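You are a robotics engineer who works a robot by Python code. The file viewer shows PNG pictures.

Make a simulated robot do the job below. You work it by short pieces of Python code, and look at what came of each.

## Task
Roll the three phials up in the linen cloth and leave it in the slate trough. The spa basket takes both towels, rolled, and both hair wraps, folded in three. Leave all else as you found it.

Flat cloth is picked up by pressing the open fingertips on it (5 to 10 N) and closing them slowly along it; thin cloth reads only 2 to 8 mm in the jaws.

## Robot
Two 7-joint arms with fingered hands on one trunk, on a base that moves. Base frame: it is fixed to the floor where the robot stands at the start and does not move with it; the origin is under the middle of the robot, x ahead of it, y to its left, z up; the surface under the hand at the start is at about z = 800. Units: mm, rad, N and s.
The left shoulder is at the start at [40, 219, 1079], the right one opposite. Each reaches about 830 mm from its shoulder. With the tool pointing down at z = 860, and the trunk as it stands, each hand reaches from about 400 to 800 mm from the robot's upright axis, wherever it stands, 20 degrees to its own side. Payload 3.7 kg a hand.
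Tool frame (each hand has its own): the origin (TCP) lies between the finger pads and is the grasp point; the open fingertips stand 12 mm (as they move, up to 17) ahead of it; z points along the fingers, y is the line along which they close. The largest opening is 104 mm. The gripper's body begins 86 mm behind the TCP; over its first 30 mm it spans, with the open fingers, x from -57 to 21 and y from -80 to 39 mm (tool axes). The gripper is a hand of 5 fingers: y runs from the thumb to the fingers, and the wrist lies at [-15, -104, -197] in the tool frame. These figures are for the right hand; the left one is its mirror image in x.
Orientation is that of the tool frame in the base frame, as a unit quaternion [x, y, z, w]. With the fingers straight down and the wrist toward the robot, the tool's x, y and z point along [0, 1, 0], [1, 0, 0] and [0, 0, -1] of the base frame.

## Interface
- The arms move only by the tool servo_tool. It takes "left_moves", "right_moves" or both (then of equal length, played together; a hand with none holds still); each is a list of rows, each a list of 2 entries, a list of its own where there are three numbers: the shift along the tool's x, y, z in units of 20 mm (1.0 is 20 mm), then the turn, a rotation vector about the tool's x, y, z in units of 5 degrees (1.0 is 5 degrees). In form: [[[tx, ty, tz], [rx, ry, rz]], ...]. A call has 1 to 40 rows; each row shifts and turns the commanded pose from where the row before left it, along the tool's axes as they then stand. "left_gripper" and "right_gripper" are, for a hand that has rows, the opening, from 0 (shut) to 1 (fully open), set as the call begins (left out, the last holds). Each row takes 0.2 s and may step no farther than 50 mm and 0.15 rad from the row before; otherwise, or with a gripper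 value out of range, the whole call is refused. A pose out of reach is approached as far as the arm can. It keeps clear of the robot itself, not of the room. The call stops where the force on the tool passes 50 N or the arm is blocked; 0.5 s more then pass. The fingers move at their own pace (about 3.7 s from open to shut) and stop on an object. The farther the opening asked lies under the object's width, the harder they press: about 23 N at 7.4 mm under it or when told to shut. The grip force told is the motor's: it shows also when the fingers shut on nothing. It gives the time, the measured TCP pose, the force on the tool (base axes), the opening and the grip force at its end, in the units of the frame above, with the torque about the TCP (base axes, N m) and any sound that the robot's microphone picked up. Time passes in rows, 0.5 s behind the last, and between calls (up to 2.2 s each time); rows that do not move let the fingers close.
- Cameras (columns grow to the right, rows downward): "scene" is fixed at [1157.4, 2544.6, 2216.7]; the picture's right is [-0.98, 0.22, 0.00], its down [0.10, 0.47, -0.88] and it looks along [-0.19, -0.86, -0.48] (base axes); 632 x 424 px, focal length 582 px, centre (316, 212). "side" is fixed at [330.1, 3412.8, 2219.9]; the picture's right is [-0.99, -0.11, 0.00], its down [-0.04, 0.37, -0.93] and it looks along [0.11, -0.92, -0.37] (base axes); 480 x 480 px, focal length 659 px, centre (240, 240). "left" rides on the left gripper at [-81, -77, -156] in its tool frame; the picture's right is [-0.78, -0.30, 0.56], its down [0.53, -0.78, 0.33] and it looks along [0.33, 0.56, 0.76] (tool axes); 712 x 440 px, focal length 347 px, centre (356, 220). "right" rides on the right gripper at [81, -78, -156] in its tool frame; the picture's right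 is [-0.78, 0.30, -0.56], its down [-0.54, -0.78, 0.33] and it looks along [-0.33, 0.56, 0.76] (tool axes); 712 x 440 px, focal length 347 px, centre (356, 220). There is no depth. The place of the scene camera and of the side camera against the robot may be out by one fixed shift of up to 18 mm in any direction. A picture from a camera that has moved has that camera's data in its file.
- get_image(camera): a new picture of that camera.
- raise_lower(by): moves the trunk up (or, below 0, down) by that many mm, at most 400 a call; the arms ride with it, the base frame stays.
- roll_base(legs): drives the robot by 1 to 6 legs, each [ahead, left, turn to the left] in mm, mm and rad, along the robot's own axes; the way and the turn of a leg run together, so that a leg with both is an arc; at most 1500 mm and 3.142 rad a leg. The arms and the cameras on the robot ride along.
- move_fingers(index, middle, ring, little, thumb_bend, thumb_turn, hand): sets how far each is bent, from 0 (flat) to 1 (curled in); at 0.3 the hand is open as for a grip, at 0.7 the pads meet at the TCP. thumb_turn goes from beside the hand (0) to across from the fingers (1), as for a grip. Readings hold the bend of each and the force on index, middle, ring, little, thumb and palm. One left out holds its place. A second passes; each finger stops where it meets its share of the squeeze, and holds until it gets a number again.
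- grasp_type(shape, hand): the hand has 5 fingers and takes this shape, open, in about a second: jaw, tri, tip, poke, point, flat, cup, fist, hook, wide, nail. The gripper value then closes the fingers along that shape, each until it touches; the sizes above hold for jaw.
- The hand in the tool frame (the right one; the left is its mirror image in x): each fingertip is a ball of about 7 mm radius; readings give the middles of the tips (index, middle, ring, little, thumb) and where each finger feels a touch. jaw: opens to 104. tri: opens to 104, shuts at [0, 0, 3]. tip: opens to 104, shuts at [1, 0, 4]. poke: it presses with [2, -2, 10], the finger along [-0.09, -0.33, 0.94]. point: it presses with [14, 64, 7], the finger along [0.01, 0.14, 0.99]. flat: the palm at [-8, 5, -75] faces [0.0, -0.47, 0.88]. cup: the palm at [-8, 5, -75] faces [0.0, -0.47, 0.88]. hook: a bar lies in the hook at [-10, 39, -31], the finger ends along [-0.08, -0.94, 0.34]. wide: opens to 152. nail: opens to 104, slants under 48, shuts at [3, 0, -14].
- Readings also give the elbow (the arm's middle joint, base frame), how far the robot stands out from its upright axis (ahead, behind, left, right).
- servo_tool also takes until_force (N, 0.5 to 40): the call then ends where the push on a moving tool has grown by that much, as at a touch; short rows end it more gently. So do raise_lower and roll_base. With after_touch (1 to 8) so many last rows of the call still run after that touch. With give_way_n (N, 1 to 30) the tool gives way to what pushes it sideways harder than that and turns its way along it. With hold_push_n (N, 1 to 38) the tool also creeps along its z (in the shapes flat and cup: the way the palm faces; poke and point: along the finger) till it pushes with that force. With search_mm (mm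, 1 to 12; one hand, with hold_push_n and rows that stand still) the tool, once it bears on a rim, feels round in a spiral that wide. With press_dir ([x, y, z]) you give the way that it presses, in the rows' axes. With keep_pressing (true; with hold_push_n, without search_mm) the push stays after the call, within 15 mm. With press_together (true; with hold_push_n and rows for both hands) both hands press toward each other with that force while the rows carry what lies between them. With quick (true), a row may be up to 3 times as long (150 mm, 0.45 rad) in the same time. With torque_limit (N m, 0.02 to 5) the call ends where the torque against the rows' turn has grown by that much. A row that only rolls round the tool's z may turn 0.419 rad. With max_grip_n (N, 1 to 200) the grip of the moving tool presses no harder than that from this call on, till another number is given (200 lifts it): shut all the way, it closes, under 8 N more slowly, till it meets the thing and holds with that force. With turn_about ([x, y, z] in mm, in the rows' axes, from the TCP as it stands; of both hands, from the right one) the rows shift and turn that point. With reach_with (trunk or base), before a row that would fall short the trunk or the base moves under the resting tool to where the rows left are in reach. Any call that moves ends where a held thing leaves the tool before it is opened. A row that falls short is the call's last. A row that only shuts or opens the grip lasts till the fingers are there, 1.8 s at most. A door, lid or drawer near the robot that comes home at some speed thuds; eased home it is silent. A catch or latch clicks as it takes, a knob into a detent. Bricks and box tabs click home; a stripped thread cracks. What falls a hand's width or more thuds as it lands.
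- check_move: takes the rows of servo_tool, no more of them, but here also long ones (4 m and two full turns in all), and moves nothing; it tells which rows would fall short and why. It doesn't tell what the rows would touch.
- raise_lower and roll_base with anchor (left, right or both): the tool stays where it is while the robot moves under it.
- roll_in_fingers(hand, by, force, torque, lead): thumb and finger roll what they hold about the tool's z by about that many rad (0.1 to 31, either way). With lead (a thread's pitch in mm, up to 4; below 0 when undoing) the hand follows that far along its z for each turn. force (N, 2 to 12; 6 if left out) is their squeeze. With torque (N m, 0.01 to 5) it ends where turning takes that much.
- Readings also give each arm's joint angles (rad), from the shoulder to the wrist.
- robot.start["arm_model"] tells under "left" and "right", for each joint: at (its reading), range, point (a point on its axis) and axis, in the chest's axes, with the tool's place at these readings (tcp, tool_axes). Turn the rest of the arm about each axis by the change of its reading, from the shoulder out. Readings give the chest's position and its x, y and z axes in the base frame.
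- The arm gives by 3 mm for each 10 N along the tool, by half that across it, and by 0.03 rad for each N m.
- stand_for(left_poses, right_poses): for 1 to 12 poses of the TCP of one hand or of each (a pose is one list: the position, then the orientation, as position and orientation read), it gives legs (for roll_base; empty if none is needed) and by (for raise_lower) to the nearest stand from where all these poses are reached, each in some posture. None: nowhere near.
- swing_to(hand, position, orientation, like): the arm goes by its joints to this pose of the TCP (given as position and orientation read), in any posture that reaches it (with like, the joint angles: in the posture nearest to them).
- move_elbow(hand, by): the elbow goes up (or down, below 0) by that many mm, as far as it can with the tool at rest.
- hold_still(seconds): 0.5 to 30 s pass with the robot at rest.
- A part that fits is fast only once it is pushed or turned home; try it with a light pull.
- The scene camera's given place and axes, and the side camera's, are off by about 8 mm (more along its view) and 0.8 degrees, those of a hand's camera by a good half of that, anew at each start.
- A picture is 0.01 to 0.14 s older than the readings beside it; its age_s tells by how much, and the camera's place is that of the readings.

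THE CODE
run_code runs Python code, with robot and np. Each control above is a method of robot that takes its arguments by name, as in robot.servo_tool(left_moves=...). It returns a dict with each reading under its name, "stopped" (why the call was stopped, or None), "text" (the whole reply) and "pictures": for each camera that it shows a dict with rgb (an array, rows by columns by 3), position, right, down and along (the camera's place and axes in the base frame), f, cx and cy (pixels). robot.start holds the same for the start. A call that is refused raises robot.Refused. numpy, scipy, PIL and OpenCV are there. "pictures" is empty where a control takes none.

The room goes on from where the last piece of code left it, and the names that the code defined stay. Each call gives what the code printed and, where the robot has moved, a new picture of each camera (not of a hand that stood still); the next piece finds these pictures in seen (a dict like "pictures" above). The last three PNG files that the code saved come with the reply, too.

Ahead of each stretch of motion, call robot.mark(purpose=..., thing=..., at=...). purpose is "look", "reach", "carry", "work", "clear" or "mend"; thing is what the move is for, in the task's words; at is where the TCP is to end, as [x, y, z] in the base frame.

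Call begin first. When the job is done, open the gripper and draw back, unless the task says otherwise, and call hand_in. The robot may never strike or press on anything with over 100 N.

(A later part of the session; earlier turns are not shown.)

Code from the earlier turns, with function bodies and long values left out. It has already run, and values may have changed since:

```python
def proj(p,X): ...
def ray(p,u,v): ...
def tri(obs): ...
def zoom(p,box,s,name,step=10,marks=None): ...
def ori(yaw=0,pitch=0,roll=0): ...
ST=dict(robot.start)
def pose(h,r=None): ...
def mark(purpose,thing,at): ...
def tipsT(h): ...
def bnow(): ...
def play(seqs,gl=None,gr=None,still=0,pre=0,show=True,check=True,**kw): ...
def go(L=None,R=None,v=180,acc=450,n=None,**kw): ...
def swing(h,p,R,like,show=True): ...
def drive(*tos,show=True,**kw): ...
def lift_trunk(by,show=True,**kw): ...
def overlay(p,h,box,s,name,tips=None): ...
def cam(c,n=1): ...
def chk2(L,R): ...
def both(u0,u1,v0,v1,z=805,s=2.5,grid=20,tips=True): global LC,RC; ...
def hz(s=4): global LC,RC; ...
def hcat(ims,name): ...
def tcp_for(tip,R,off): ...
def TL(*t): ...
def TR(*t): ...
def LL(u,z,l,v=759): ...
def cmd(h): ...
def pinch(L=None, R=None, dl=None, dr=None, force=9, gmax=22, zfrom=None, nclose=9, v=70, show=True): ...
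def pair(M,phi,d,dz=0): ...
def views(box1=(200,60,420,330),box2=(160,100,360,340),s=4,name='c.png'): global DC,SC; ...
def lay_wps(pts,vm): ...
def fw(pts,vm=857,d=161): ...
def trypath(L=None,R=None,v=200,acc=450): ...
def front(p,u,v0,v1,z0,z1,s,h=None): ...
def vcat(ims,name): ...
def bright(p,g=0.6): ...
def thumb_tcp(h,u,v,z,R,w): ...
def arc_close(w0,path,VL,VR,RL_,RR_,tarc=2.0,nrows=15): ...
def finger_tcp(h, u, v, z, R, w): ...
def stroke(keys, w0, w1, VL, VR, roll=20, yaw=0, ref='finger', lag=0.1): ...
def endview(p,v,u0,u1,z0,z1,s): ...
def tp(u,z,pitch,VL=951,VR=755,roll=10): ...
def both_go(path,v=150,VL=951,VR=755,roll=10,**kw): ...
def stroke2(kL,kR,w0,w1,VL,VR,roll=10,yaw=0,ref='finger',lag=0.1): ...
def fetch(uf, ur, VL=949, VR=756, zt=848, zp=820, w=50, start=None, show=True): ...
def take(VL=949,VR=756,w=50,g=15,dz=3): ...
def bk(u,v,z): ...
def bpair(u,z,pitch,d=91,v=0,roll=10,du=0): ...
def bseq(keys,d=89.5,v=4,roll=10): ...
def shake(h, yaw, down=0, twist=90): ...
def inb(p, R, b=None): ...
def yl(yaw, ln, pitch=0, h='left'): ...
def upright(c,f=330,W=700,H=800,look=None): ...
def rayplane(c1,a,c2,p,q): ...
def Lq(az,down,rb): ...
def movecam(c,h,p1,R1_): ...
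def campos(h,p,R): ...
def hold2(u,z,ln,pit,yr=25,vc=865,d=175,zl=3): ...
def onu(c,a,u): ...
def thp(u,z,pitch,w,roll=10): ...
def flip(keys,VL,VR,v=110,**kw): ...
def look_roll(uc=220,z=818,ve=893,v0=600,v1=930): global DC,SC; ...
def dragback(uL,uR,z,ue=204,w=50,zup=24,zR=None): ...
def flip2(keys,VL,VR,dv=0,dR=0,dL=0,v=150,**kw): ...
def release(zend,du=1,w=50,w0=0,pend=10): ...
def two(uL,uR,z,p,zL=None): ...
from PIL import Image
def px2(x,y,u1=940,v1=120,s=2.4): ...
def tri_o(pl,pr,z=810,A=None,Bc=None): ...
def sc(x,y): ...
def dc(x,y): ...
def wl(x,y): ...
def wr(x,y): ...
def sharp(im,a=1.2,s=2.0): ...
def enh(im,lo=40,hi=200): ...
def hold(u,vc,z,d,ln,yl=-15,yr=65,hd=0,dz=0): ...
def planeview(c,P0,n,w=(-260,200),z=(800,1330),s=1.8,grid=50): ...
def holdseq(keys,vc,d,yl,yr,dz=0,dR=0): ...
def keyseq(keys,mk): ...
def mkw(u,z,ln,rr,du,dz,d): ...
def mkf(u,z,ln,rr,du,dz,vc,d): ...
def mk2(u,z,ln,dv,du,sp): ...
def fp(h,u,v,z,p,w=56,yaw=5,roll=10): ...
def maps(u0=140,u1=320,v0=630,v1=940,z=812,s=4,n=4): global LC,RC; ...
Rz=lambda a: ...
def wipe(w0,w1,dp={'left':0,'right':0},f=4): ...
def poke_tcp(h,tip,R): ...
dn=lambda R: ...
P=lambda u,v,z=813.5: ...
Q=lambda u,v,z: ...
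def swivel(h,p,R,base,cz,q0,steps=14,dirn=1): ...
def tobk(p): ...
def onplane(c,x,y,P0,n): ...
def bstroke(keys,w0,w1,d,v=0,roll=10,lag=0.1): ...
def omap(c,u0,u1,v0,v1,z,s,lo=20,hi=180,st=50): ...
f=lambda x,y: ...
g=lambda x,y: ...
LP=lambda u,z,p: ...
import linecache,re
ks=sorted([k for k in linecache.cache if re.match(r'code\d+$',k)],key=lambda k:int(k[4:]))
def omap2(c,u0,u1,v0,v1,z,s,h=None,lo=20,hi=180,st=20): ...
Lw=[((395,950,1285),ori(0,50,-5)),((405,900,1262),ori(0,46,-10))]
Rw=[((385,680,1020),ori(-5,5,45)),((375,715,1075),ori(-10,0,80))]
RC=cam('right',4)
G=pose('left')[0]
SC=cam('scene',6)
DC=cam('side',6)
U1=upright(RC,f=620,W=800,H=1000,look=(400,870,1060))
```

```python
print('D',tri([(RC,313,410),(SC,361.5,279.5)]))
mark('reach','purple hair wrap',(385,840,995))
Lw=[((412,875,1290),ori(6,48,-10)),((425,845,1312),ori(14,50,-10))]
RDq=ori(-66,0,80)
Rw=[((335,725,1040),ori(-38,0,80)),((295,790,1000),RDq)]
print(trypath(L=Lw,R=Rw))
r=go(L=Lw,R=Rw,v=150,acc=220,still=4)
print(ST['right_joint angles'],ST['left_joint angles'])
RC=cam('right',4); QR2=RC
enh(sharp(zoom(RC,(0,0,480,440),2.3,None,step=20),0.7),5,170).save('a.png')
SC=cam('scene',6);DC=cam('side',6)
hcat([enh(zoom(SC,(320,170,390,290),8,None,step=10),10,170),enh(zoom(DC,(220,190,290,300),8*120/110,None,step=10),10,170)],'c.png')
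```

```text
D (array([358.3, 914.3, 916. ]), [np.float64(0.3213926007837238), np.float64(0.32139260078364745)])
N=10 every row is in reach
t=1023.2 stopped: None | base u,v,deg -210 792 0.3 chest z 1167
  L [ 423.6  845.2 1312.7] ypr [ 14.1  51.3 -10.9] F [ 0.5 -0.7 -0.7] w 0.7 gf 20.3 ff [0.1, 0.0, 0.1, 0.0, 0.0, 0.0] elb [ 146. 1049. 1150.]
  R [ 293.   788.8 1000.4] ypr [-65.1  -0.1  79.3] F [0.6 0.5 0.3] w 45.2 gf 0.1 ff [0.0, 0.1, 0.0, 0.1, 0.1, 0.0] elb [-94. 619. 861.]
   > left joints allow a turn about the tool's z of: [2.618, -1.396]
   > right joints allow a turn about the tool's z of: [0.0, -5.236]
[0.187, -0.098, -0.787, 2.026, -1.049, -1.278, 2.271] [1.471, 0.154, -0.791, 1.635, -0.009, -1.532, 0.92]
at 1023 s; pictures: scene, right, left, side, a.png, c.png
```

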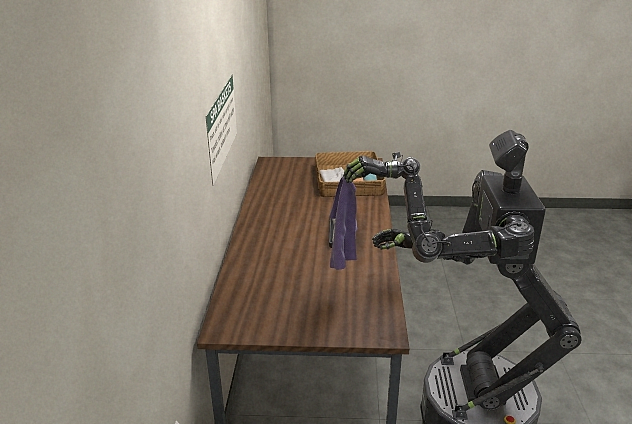

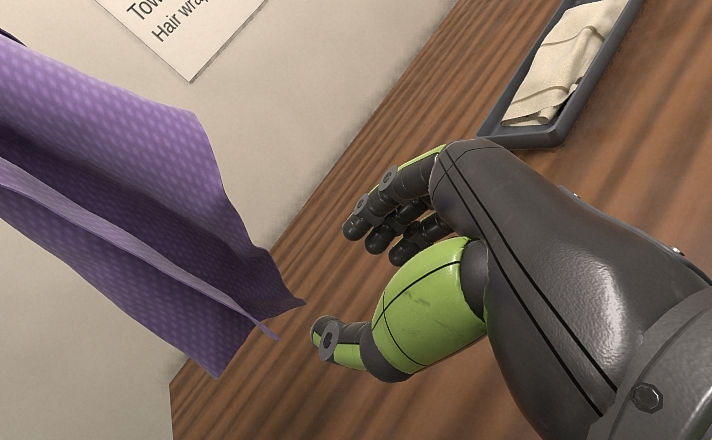

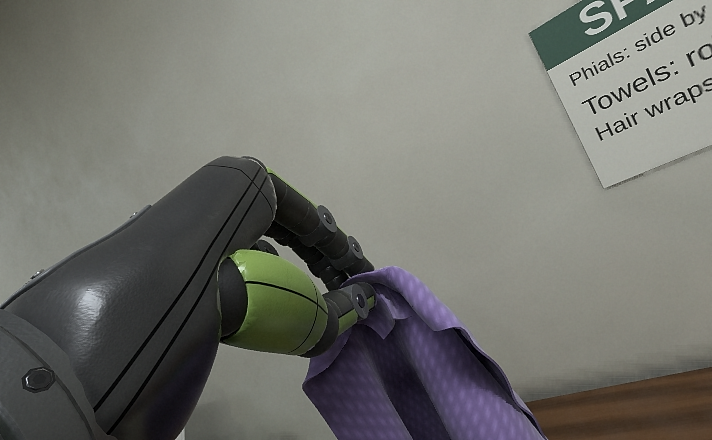

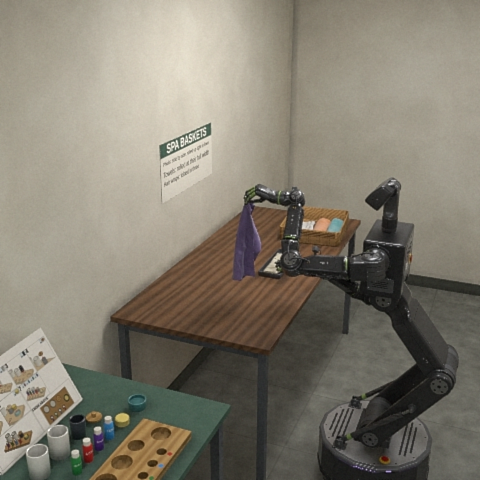

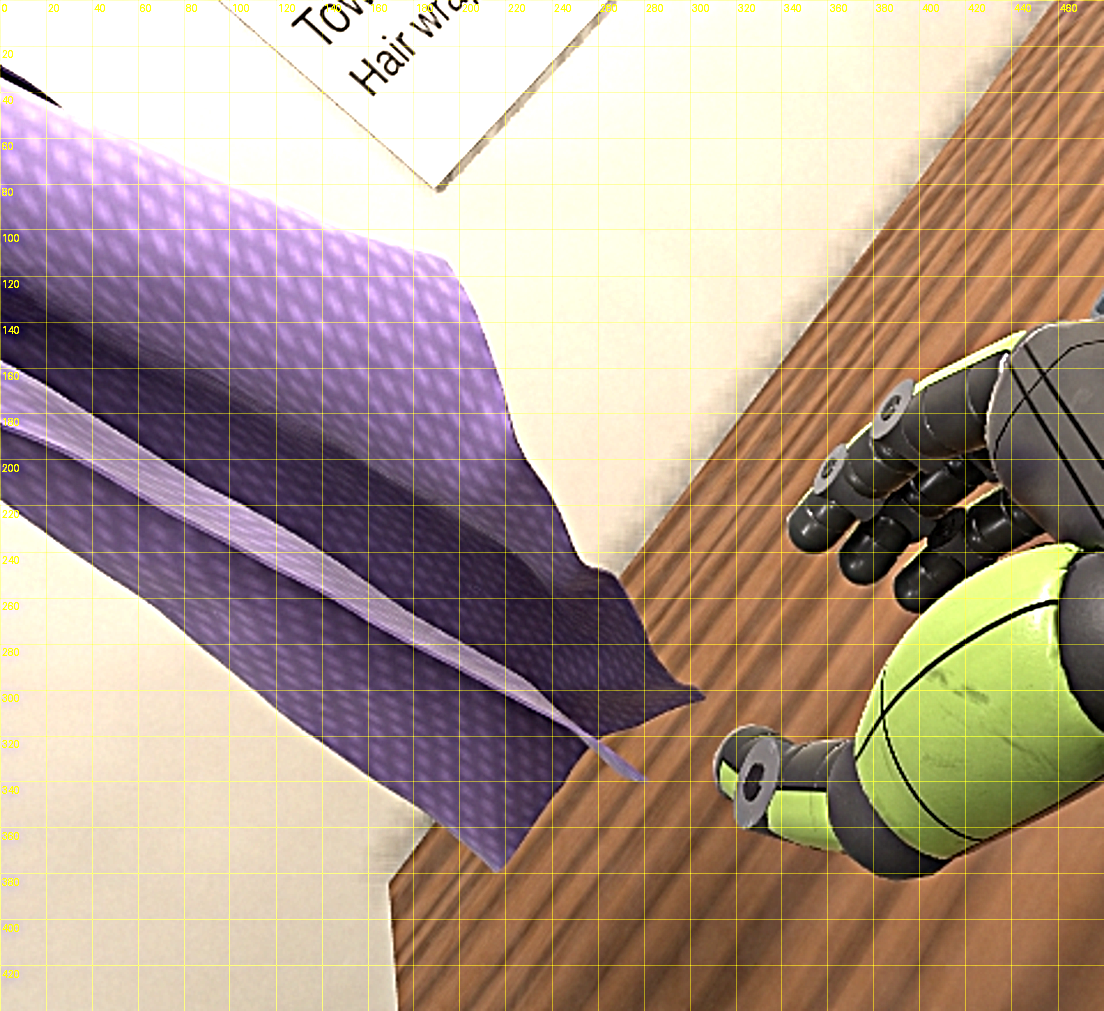

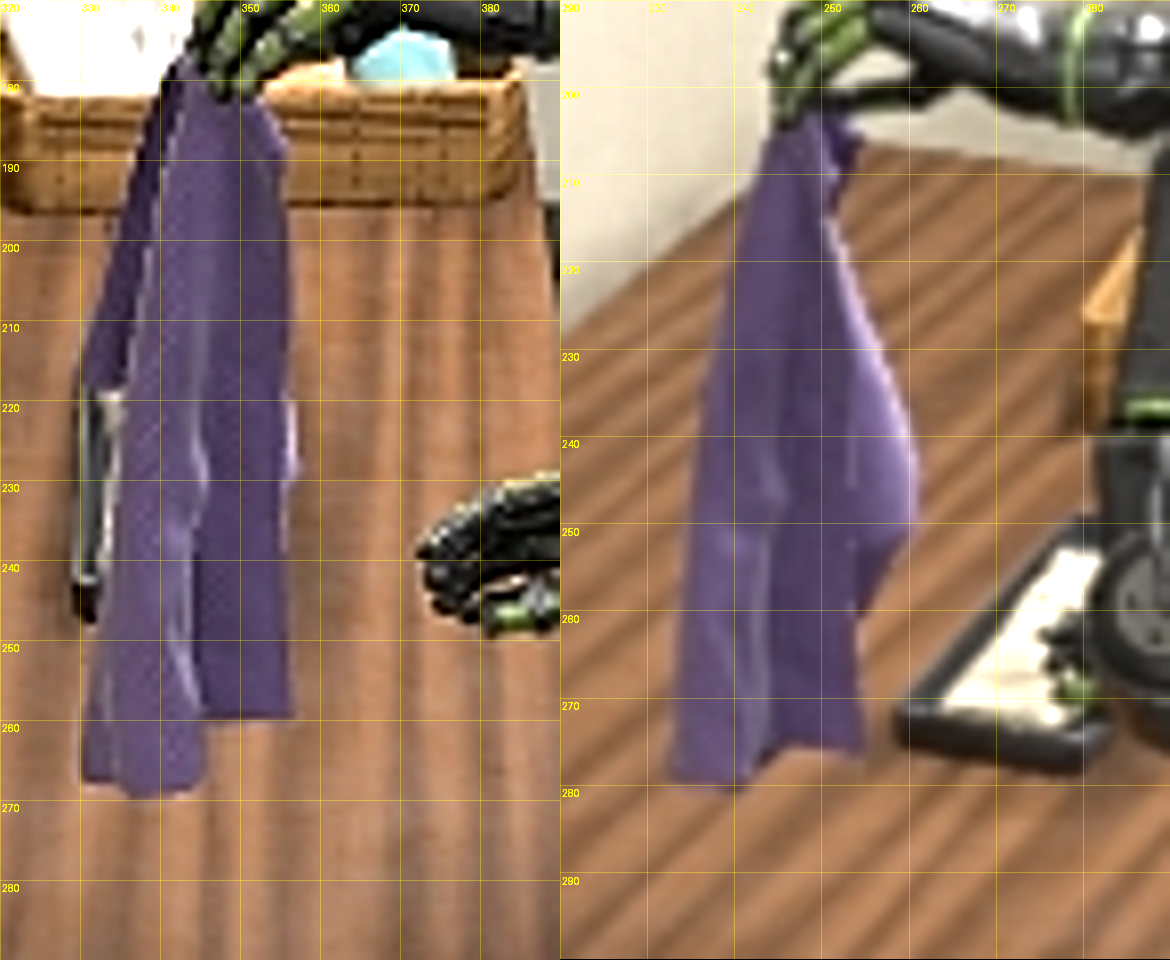

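```python
Dp,res=tri([(RC,280,339.5),(SC,356.5,259.8)]); print('D',Dp.round(1),res,RC['position'].round())
print('C',tri([(RC,306,303),(SC,330,267.5)]))
print('left flute',tri([(RC,218,379),(SC,345,268.5)]))
for px in((240,312),(200,292),(160,270),(80,228)):
    print(onplane(RC,*px,Dp,np.array([1,0.15,-0.06])).round())
for px in((232,298),(200,280),(160,256)):
    print('inner',onplane(RC,*px,Dp+[45,0,0],np.array([1,0.15,-0.06])).round())
p,R=pose('right'); print('tool',(R.T@(Dp-p)).round(1))
```

```text
D [377.9 853.2 964.7] [np.float64(0.8446444226825165), np.float64(0.8446444226823064)] [ 134.  804. 1106.]
C (array([480.3, 826.3, 905.8]), [np.float64(2.4436859510253277), np.float64(2.4436859510253517)])
left flute (array([423.3, 913.9, 965. ]), [np.float64(0.239512191312781), np.float64(0.23951219131275223)])
[ 381.  851. 1003.]
[ 382.  853. 1034.]
[ 384.  853. 1063.]
[ 387.  855. 1112.]
inner [425. 853. 997.]
inner [ 427.  853. 1027.]
inner [ 429.  853. 1062.]
tool [-15.8 -22.7 108.9]
at 1023 s; pictures: none, as the robot has not moved
```

```python
RDq=ori(-77,0,84)
Rw=[((340,836,992),ori(-73,0,82)),((370,847,988),RDq),((398,852,987),RDq)]
print(trypath(R=Rw,v=100))
r=go(R=Rw,v=100,acc=250,gr=36/104,still=1)
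RC=cam('right',4); QR3=RC
enh(sharp(zoom(RC,(150,130,450,420),3.6,None,step=20),0.7),5,170).save('a.png')
SC=cam('scene',6);DC=cam('side',6)
hcat([enh(zoom(SC,(320,210,390,290),11,None,step=10),10,170),enh(zoom(DC,(220,230,290,300),11*80/70,None,step=10),10,170)],'c.png')
print(ST['right_joint angles'])
```

```text
N=8 every row is in reach
t=1025.6 stopped: None | base u,v,deg -210 792 0.3 chest z 1167
  L [ 423.7  845.7 1312.5] ypr [ 14.1  51.3 -10.9] F [ 0.4 -0.7 -0.7] w 0.7 gf 20.3 ff [0.0, 0.1, 0.1, 0.0, 0.0, 0.0] elb [ 146. 1049. 1150.]
  R [397.  853.5 986. ] ypr [-76.2  -0.1  83.5] F [0.8 0.4 0.6] w 35.6 gf 0.0 ff [0.0, 0.1, 0.0, 0.1, 0.0, 0.1] elb [ 52. 646. 949.]
   > right joints allow a turn about the tool's z of: [0.349, -4.014]
[0.756, -0.168, -1.105, 1.306, -0.874, -1.59, 2.862]
at 1026 s; pictures: scene, right, side, a.png, c.png
```

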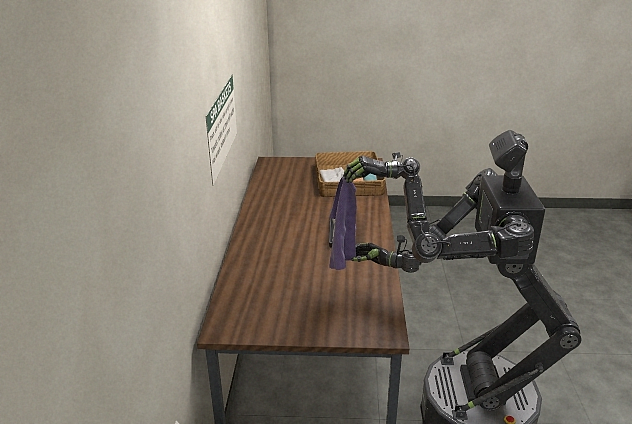

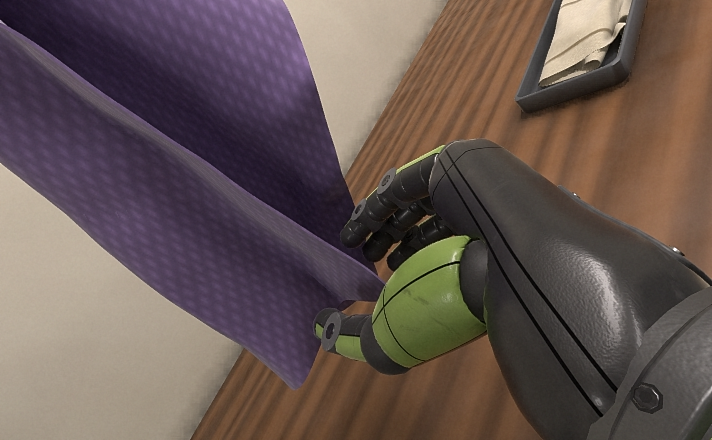

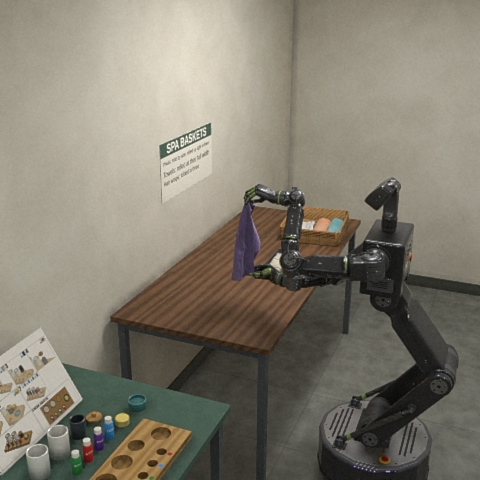

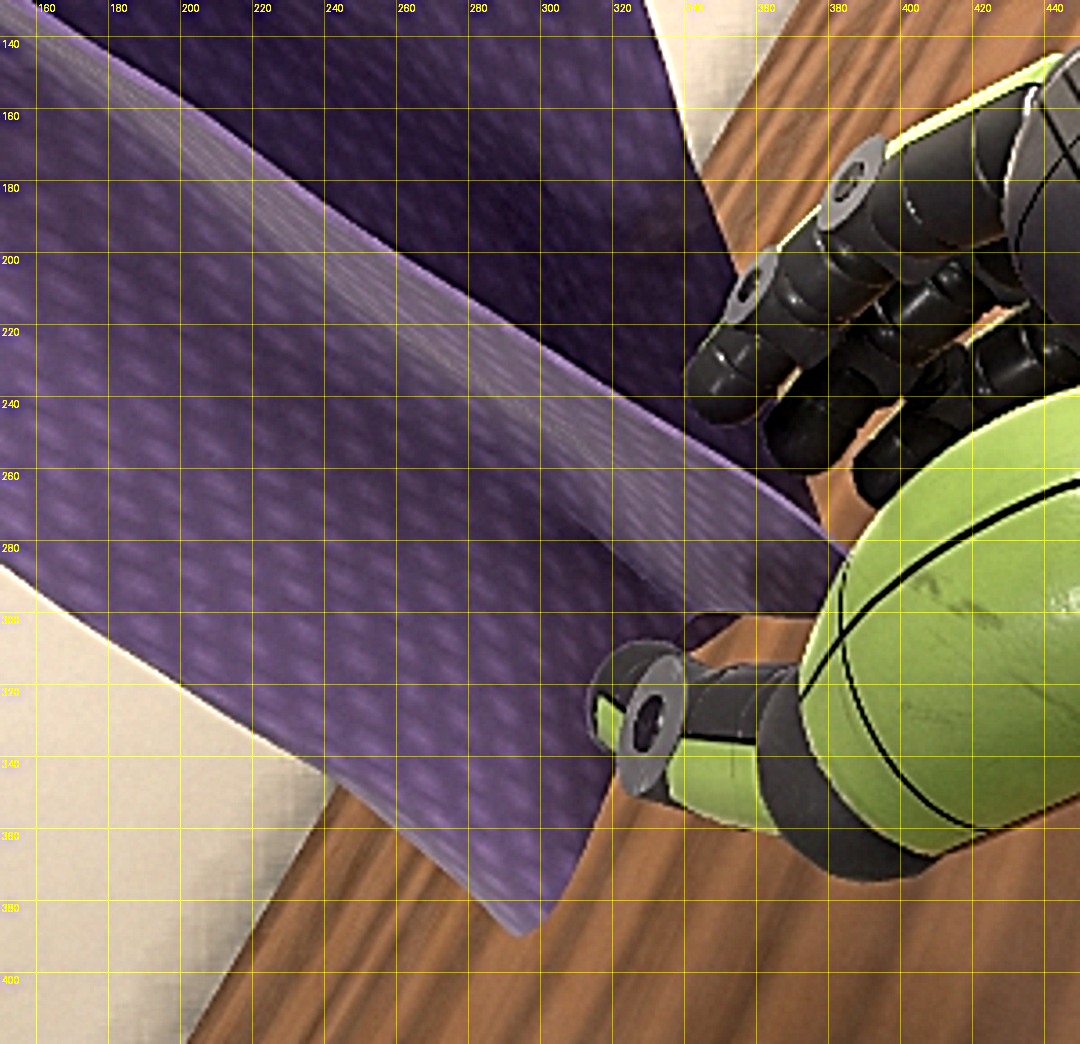

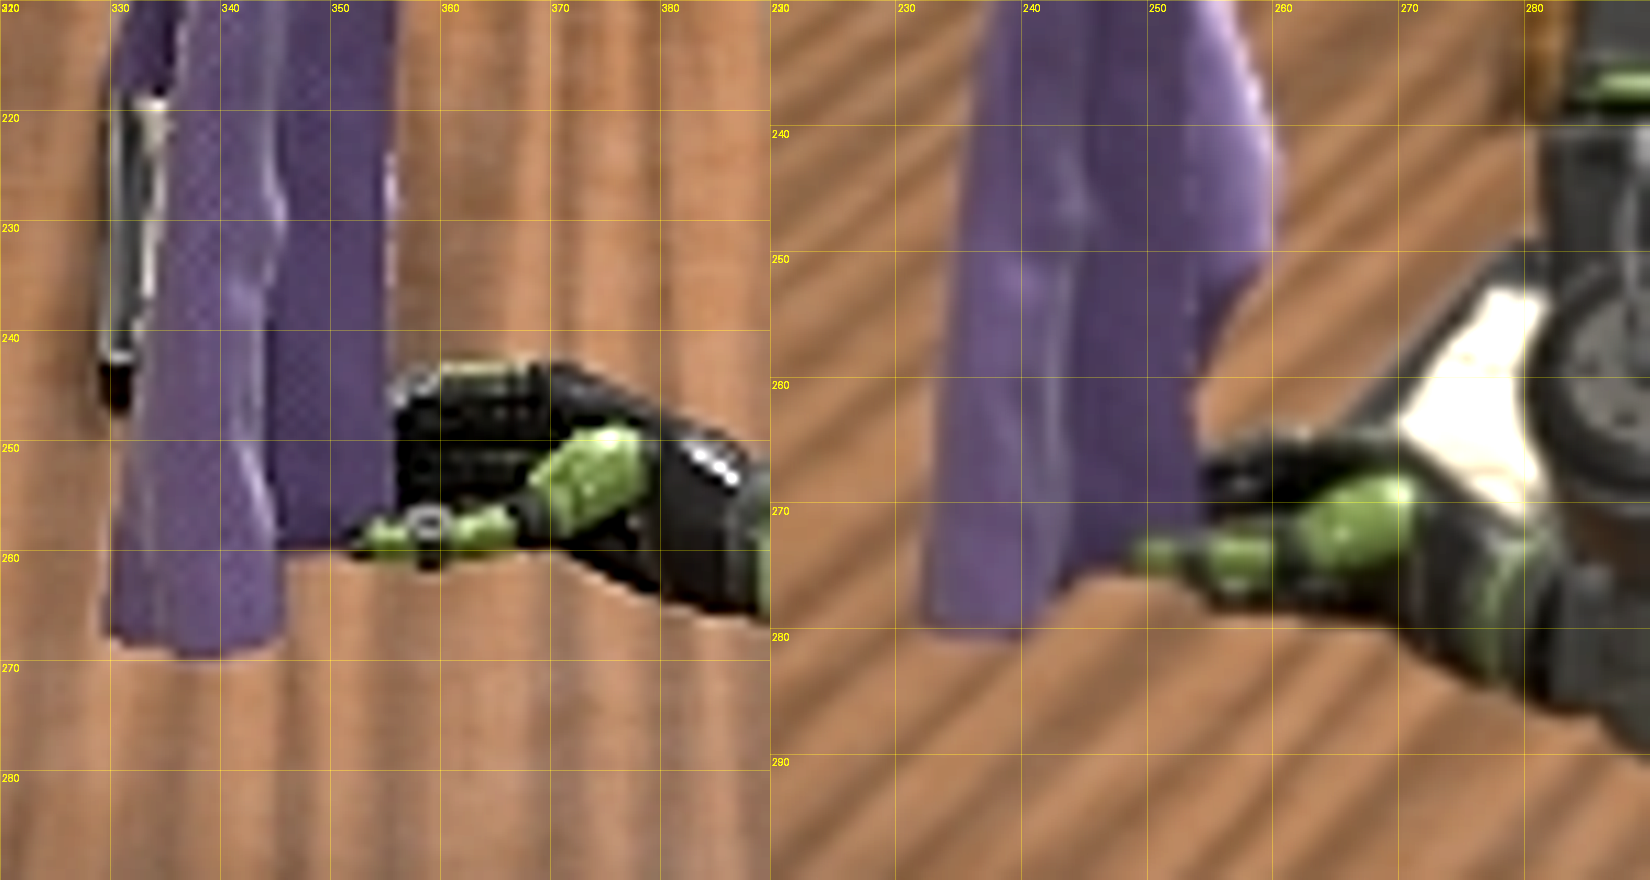

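```python
D2=rayplane(QR2,(280,339.5),QR3,(300,225),(385,284)); D3=rayplane(QR2,(280,339.5),QR3,(345,300),(375,301.5))
p,R=pose('right'); print(D2.round(1),D3.round(1),(R.T@(D2-p)).round(1),(R.T@(D3-p)).round(1))
```

```text
[376.8 853.5 964.5] [388.9 855.9 957.5] [-23.6  -4.8 -17. ] [-29.1  -4.2  -4. ]
at 1026 s; pictures: none, as the robot has not moved
```

```python
p0,R0_=cmd('right')
r=play({'right':[(p0+R0_@np.array([-2,-3,2])*s,R0_) for s in(.3,.65,1)]},gr=0,still=5,max_grip_n=18)
print(ST['right_fingertips'])
RC=cam('right',3)
enh(sharp(zoom(RC,(150,130,450,420),3.2,None,step=0),0.7),5,170).save('a.png')
# plan: raise the right hand, lower the left
for yaw,pit,rl in((60,40,0),(0,45,40),(85,10,45),(30,45,20)):
    Rw=[((420,790,1060),ori(-55,10,76)),((430,735,1170),ori((yaw-55)/2,pit*0.7,(rl+76)/2)),((425,720,1262),ori(yaw,pit,rl))]
    Lw=[((425,900,1290),ori(8,48,-10)),((420,965,1240),ori(0,44,-15)),((405,1000,1160),ori(0,35,-25))]
    print(yaw,pit,rl,trypath(L=Lw,R=Rw)[:300])
```

```text
t=1028.4 stopped: None | base u,v,deg -210 792 0.3 chest z 1168
  L [ 423.8  845.7 1312.6] ypr [ 14.1  51.3 -10.9] F [ 0.5 -0.8 -0.7] w 0.7 gf 20.2 ff [0.1, 0.0, 0.0, 0.1, 0.0, 0.1] elb [ 146. 1049. 1151.]
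  R [397.7 856.4 983.1] ypr [-76.   -0.1  83.5] F [0.9 0.1 0.2] w 0.0 gf 17.7 ff [0.1, 0.0, 0.0, 0.1, 0.0, 0.0] elb [ 64. 641. 960.]
   > right joints allow a turn about the tool's z of: [0.349, -4.014]
[[6.8, 15.9, 4.6], [-10.7, -3.3, 2.1], [-28.3, 1.1, -0.1], [-42.2, 2.9, -11.9], [2.5, 2.8, 1.5]]
60 40 0 N=20 every row is in reach
0 45 40 N=14 every row is in reach
85 10 45 N=24 right hand would fall short: row 17, 18, 19, 20, 21, 22, 23 (row 17: the arm is stretched; short by 11.0 mm and 0.14 rad; no clear posture reaches the last pose from here; it does with the base 300.0 mm ahead and 0.0 to the left; with reach_with the robot looks for a place from which the rows a
30 45 20 N=17 every row is in reach
at 1029 s; pictures: scene, right, side, a.png
```

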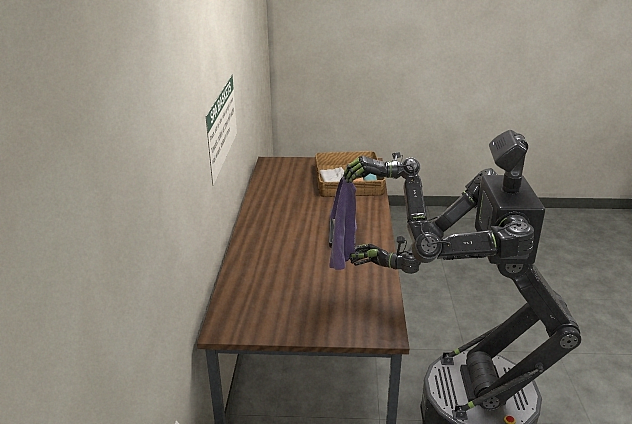

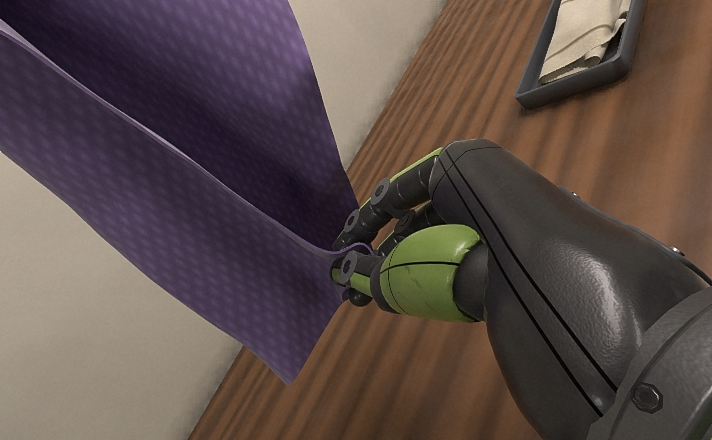

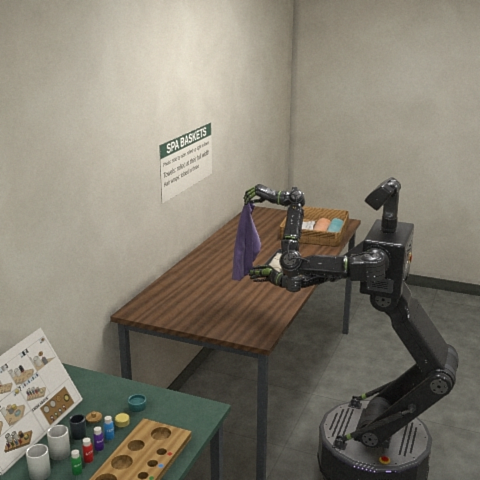

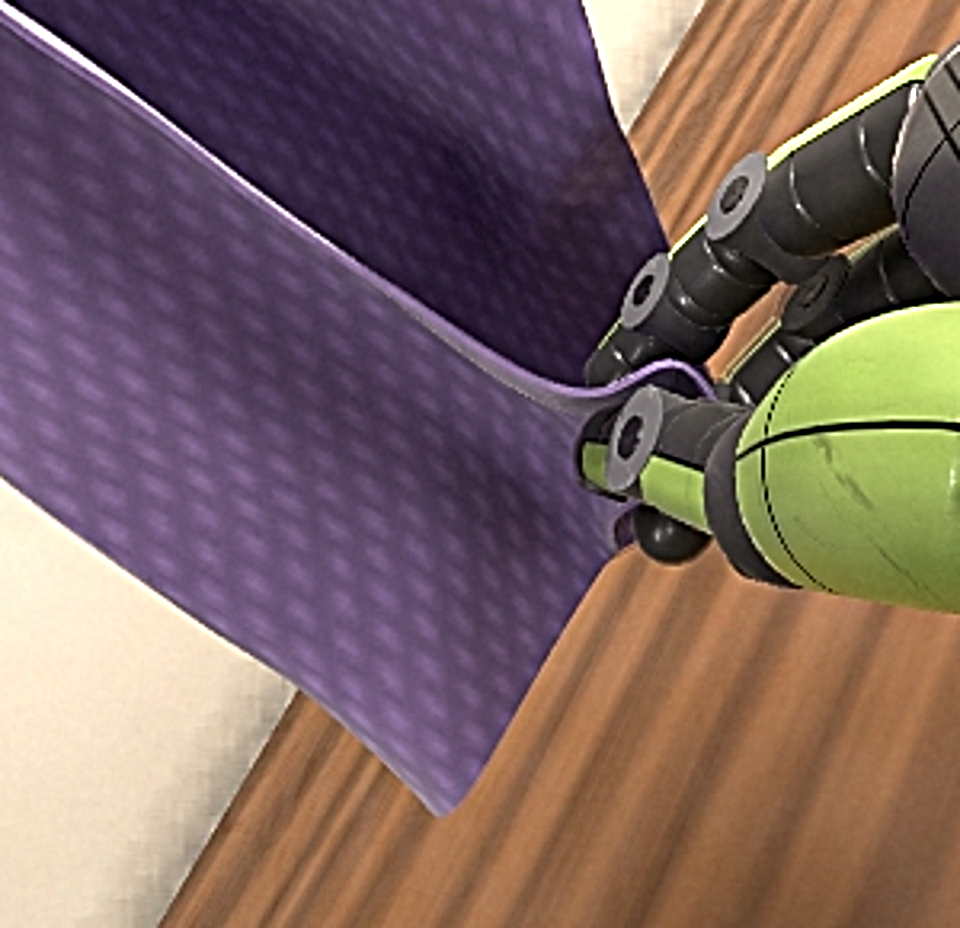

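```python
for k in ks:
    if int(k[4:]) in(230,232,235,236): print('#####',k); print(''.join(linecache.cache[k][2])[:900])
for end,Rq in(((450,740,1268),ori(138,10,-52)),((440,740,1265),ori(125,15,-50))):
    Rw=[((420,790,1060),ori(-50,35,68)),((435,735,1160),ori(0,62,15)),((445,725,1235),ori(62,42,-22)),(end,Rq)]
    Lw=[((425,905,1290),ori(8,48,-10)),((418,965,1240),ori(2,44,-15)),((400,985,1170),ori(5,32,-30)),((385,965,1110),ori(15,20,-45))]
    print(trypath(L=Lw,R=Rw)[:400])
```

```text
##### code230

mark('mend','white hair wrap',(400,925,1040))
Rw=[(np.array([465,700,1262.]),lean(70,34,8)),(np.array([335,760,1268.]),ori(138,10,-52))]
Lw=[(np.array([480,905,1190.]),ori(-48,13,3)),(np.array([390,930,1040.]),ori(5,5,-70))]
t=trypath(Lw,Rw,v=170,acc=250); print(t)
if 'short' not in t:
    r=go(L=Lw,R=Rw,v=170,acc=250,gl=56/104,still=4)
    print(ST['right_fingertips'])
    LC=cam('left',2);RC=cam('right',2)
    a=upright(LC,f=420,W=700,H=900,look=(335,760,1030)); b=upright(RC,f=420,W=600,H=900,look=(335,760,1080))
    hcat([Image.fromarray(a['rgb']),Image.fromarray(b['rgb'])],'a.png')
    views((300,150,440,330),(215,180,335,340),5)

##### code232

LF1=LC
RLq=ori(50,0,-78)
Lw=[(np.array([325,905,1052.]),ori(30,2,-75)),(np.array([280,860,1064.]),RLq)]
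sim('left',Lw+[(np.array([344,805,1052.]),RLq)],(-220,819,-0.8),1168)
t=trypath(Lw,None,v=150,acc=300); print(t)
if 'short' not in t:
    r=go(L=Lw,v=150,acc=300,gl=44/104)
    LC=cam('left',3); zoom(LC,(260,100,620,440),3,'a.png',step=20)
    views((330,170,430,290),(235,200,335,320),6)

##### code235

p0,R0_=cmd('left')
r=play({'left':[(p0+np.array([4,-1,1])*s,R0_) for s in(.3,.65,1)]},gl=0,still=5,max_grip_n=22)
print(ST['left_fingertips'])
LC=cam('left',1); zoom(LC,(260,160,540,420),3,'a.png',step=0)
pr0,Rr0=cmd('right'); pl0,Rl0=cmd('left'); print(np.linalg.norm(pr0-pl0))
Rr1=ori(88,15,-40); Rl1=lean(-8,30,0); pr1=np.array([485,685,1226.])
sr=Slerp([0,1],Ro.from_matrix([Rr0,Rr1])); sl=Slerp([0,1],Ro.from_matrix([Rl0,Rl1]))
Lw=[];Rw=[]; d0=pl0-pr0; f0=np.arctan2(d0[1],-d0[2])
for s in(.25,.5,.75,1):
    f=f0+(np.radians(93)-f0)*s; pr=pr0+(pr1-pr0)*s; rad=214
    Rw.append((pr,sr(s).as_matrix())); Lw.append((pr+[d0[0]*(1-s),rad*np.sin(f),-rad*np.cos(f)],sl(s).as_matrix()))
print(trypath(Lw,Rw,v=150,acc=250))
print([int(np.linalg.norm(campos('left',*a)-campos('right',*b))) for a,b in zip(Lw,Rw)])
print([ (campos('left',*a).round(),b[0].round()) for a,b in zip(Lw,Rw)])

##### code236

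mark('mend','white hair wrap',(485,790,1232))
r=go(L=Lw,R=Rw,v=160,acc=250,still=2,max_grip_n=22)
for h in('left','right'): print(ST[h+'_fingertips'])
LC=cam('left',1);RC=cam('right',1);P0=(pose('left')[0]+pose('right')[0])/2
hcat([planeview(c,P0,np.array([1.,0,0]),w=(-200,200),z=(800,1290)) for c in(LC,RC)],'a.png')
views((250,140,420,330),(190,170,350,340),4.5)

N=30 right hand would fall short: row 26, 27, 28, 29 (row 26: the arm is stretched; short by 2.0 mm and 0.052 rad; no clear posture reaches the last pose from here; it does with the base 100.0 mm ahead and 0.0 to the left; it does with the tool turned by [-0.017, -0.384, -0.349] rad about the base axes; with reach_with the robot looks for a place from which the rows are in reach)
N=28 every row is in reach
at 1029 s; pictures: scene, side
```

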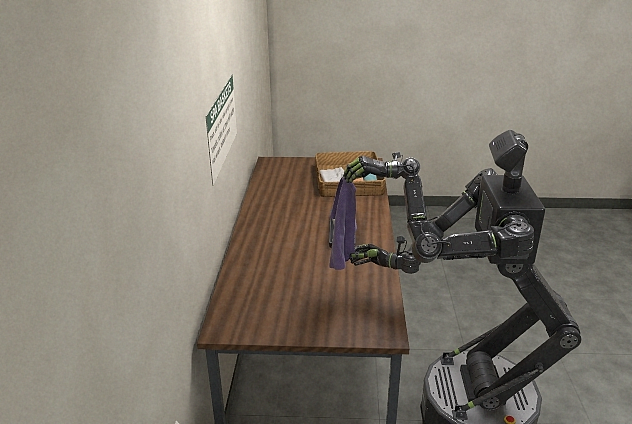

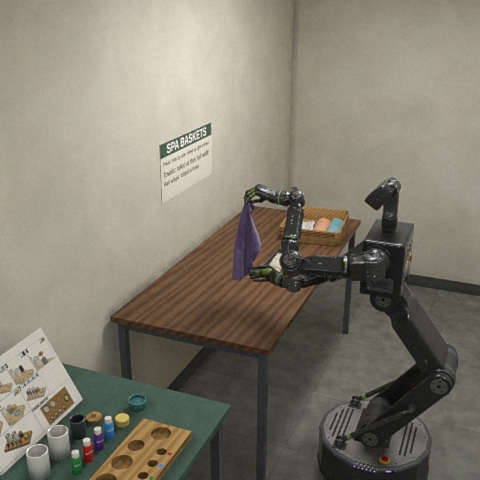

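```python
mark('carry','purple hair wrap',(335,760,1268))
Rw=[((415,790,1060),ori(-50,35,68)),((420,735,1160),ori(0,62,15)),((410,728,1250),ori(55,44,-20))]
Lw=[((425,905,1290),ori(8,48,-10)),((418,965,1240),ori(2,44,-15)),((395,990,1185),ori(4,34,-28))]
r=go(L=Lw,R=Rw,v=200,acc=300,still=1)
print(ST['right_fingertips'],ST['right_joint angles'])
views((290,130,430,340),(200,160,320,330),4.5)
```

```text
t=1034.0 stopped: None | base u,v,deg -210 792 0.3 chest z 1167
  L [ 398.9  989.7 1184.4] ypr [  3.5  35.  -28.1] F [ 0.4 -0.7 -0.7] w 0.7 gf 20.3 ff [0.0, 0.0, 0.0, 0.1, 0.0, 0.0] elb [  50. 1208. 1049.]
  R [ 414.2  729.  1251.1] ypr [ 55.3  43.6 -19.4] F [0.8 0.4 0. ] w 0.0 gf 17.9 ff [0.0, 0.0, 0.1, 0.0, 0.0, 0.1] elb [  33.  391. 1335.]
   > left joints allow a turn about the tool's z of: [3.142, -2.443]
   > right joints allow a turn about the tool's z of: [3.142, -6.283]
[[5.3, 17.6, 4.5], [-10.7, -3.3, 2.1], [-27.9, -0.8, 0.4], [-43.1, 1.7, -11.9], [2.4, 8.1, 0.2]] [2.316, 0.67, -2.147, 1.649, 0.939, -0.106, 0.949]
at 1036 s; pictures: scene, right, left, side, c.png
```

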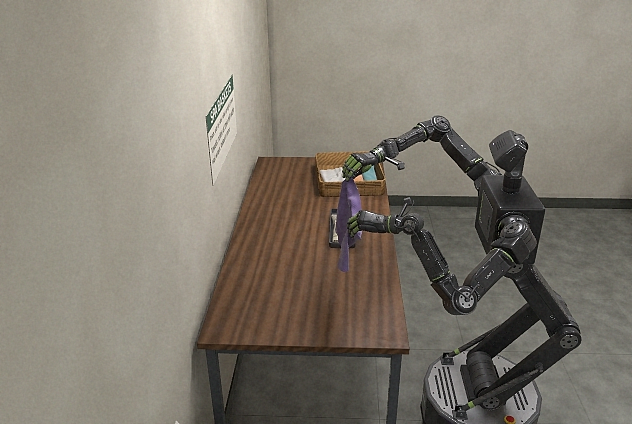

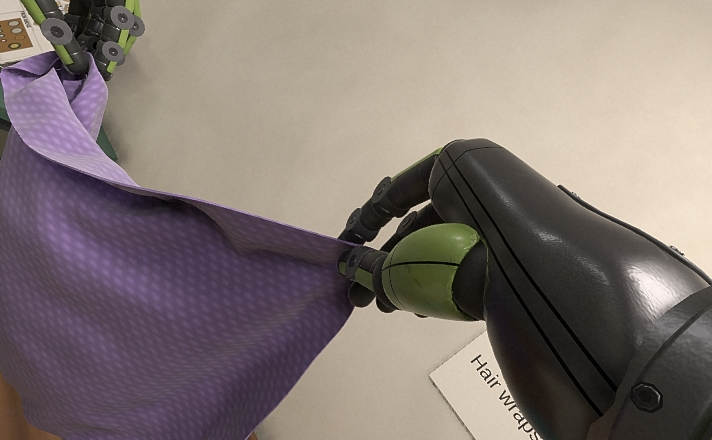

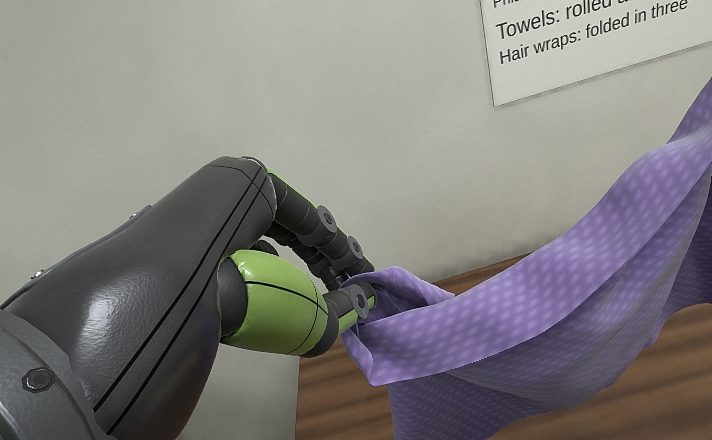

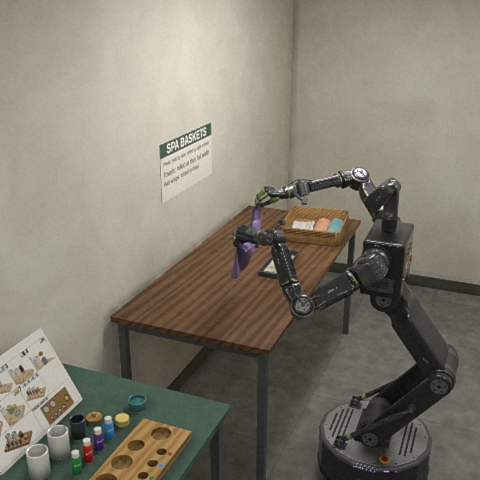

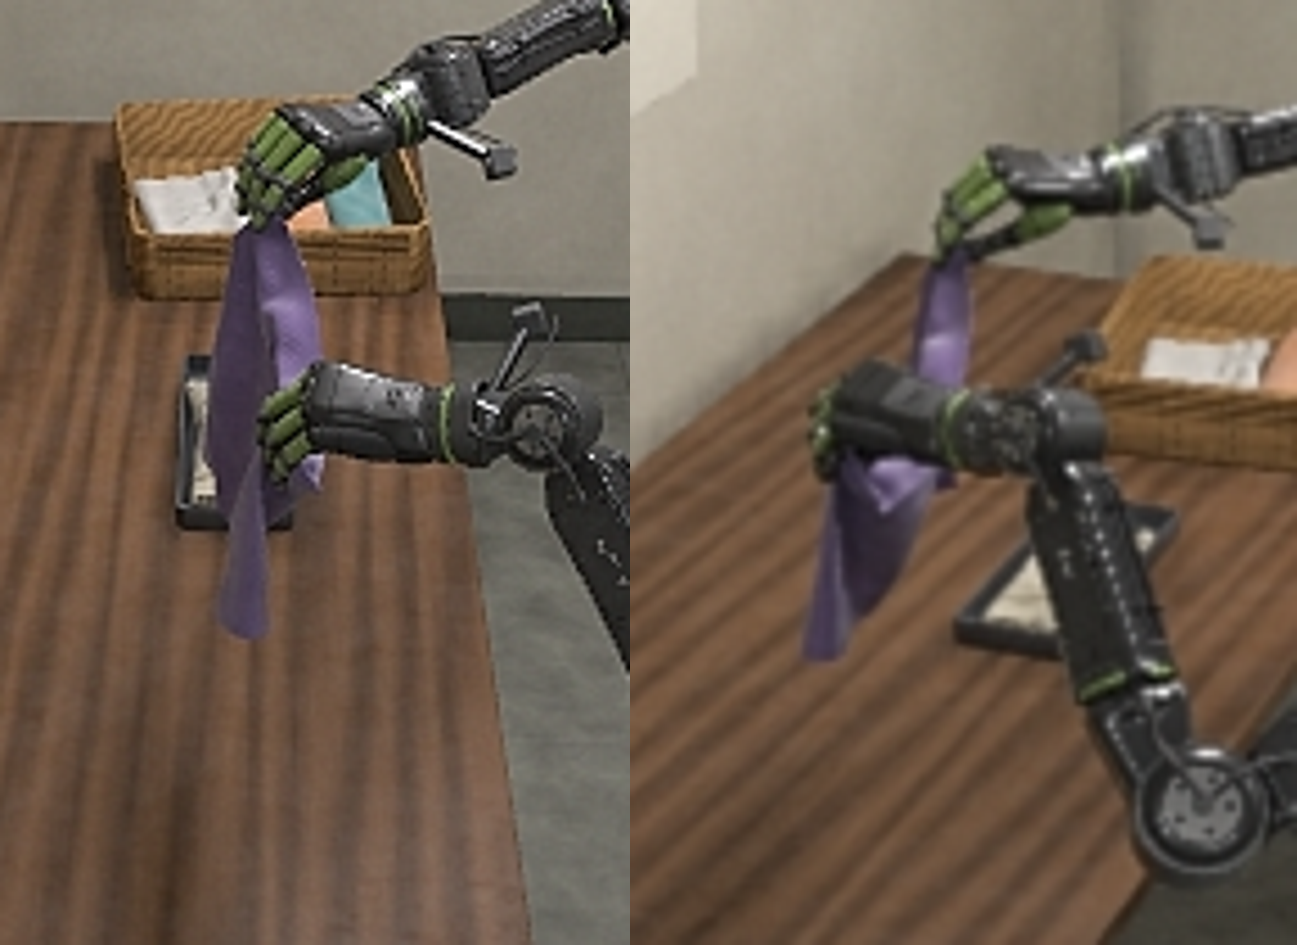

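```python
RC=cam('right',4)
enh(sharp(zoom(RC,(280,180,450,340),6,None,step=0),0.7),5,150).save('a.png')
print({k:v for k,v in ST.items() if k.startswith('right_') and ('finger' in k or 'bend' in k or 'grip' in k or 'open' in k)})
```

```text
{'right_grip_width': 0.0, 'right_grip_force': 17.9, 'right_bend': [0.61, 0.73, 0.72, 0.72, 0.7, 1.0], 'right_finger forces': [0.0, 0.0, 0.1, 0.0, 0.0, 0.1], 'right_fingertips': [[5.3, 17.6, 4.5], [-10.7, -3.3, 2.1], [-27.9, -0.8, 0.4], [-43.1, 1.7, -11.9], [2.4, 8.1, 0.2]]}
at 1036 s; pictures: a.png
```

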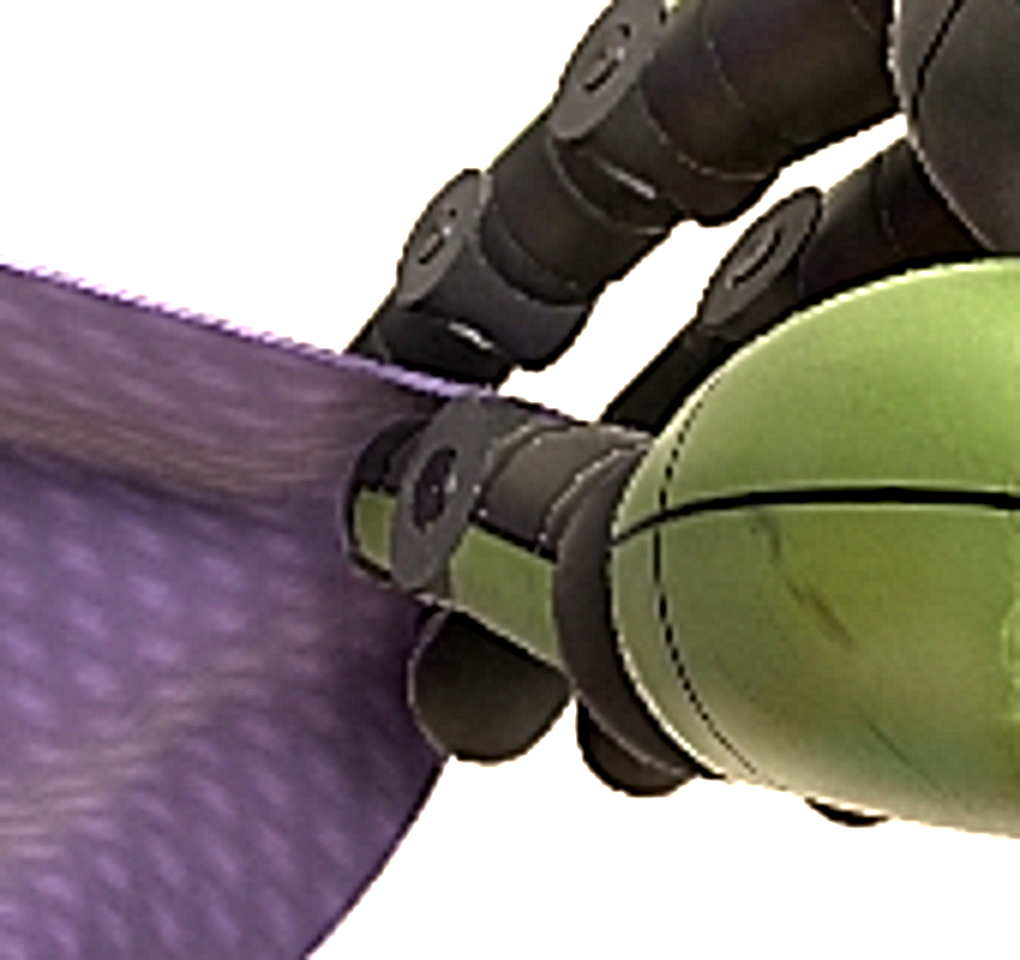

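```python
Rw=[((385,740,1262),ori(95,26,-40)),((360,750,1270),ori(118,17,-47))]
Lw=[((395,965,1105),ori(6,24,-40)),((385,915,1035),ori(8,14,-52))]
print(trypath(L=Lw,R=Rw))
r=go(L=Lw,R=Rw,v=190,acc=300)
mark('reach','purple hair wrap',(345,808,1051))
Rw=[((348,755,1272),ori(128,13,-50)),((338,758,1275),ori(138,10,-52))]
Lw=[((362,928,1045),ori(14,8,-62)),((315,925,1060),ori(28,2,-75))]
r=go(L=Lw,R=Rw,v=130,acc=250,gl=44/104,pre=3,still=5)
print(ST['right_fingertips'])
LC=cam('left',3);RC=cam('right',2); QL1=LC
a=upright(LC,f=480,W=700,H=950,look=(338,758,1040)); b=upright(RC,f=420,W=600,H=950,look=(338,758,1080))
hcat([enh(Image.fromarray(a['rgb']),5,170),enh(Image.fromarray(b['rgb']),5,170)],'a.png')
views((300,130,440,310),(215,170,335,330),5)
```

```text
N=11 every row is in reach
t=1039.2 stopped: None | base u,v,deg -210 792 0.3 chest z 1166
  L [ 386.5  915.3 1035.2] ypr [  7.5  14.9 -52.2] F [ 0.7 -0.7 -0.8] w 0.7 gf 20.1 ff [0.0, 0.0, 0.0, 0.0, 0.0, 0.0] elb [  11. 1171.  960.]
  R [ 360.2  748.9 1270. ] ypr [118.8  17.2 -46.4] F [ 0.7  0.5 -0.2] w 0.0 gf 18.5 ff [0.0, 0.0, 0.1, 0.0, 0.0, 0.0] elb [  48.  429. 1353.]
   > left joints allow a turn about the tool's z of: [2.967, -2.618]
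   > right joints allow a turn about the tool's z of: [4.538, -6.283]
t=1044.3 stopped: None | base u,v,deg -210 792 0.3 chest z 1167
  L [ 314.4  925.7 1058.6] ypr [ 27.5   3.2 -75.4] F [ 0.7 -0.7 -0.5] w 43.9 gf 0.1 ff [0.2, 0.1, 0.1, 0.1, 0.0, 0.0] elb [ -71. 1134.  891.]
  R [ 337.7  758.  1275.2] ypr [138.5  10.4 -51.3] F [ 0.9  0.4 -0.2] w 0.0 gf 17.4 ff [0.0, 0.1, 0.1, 0.0, 0.0, 0.1] elb [  70.  449. 1340.]
   > left joints allow a turn about the tool's z of: [6.109, -1.92]
   > right joints allow a turn about the tool's z of: [4.887, -6.283]
[[7.3, 16.3, 4.5], [-10.7, -3.3, 2.1], [-27.9, -0.8, 0.4], [-43.1, 1.7, -11.9], [0.8, 7.6, 0.4]]
at 1052 s; pictures: scene, right, left, side, a.png, c.png
```

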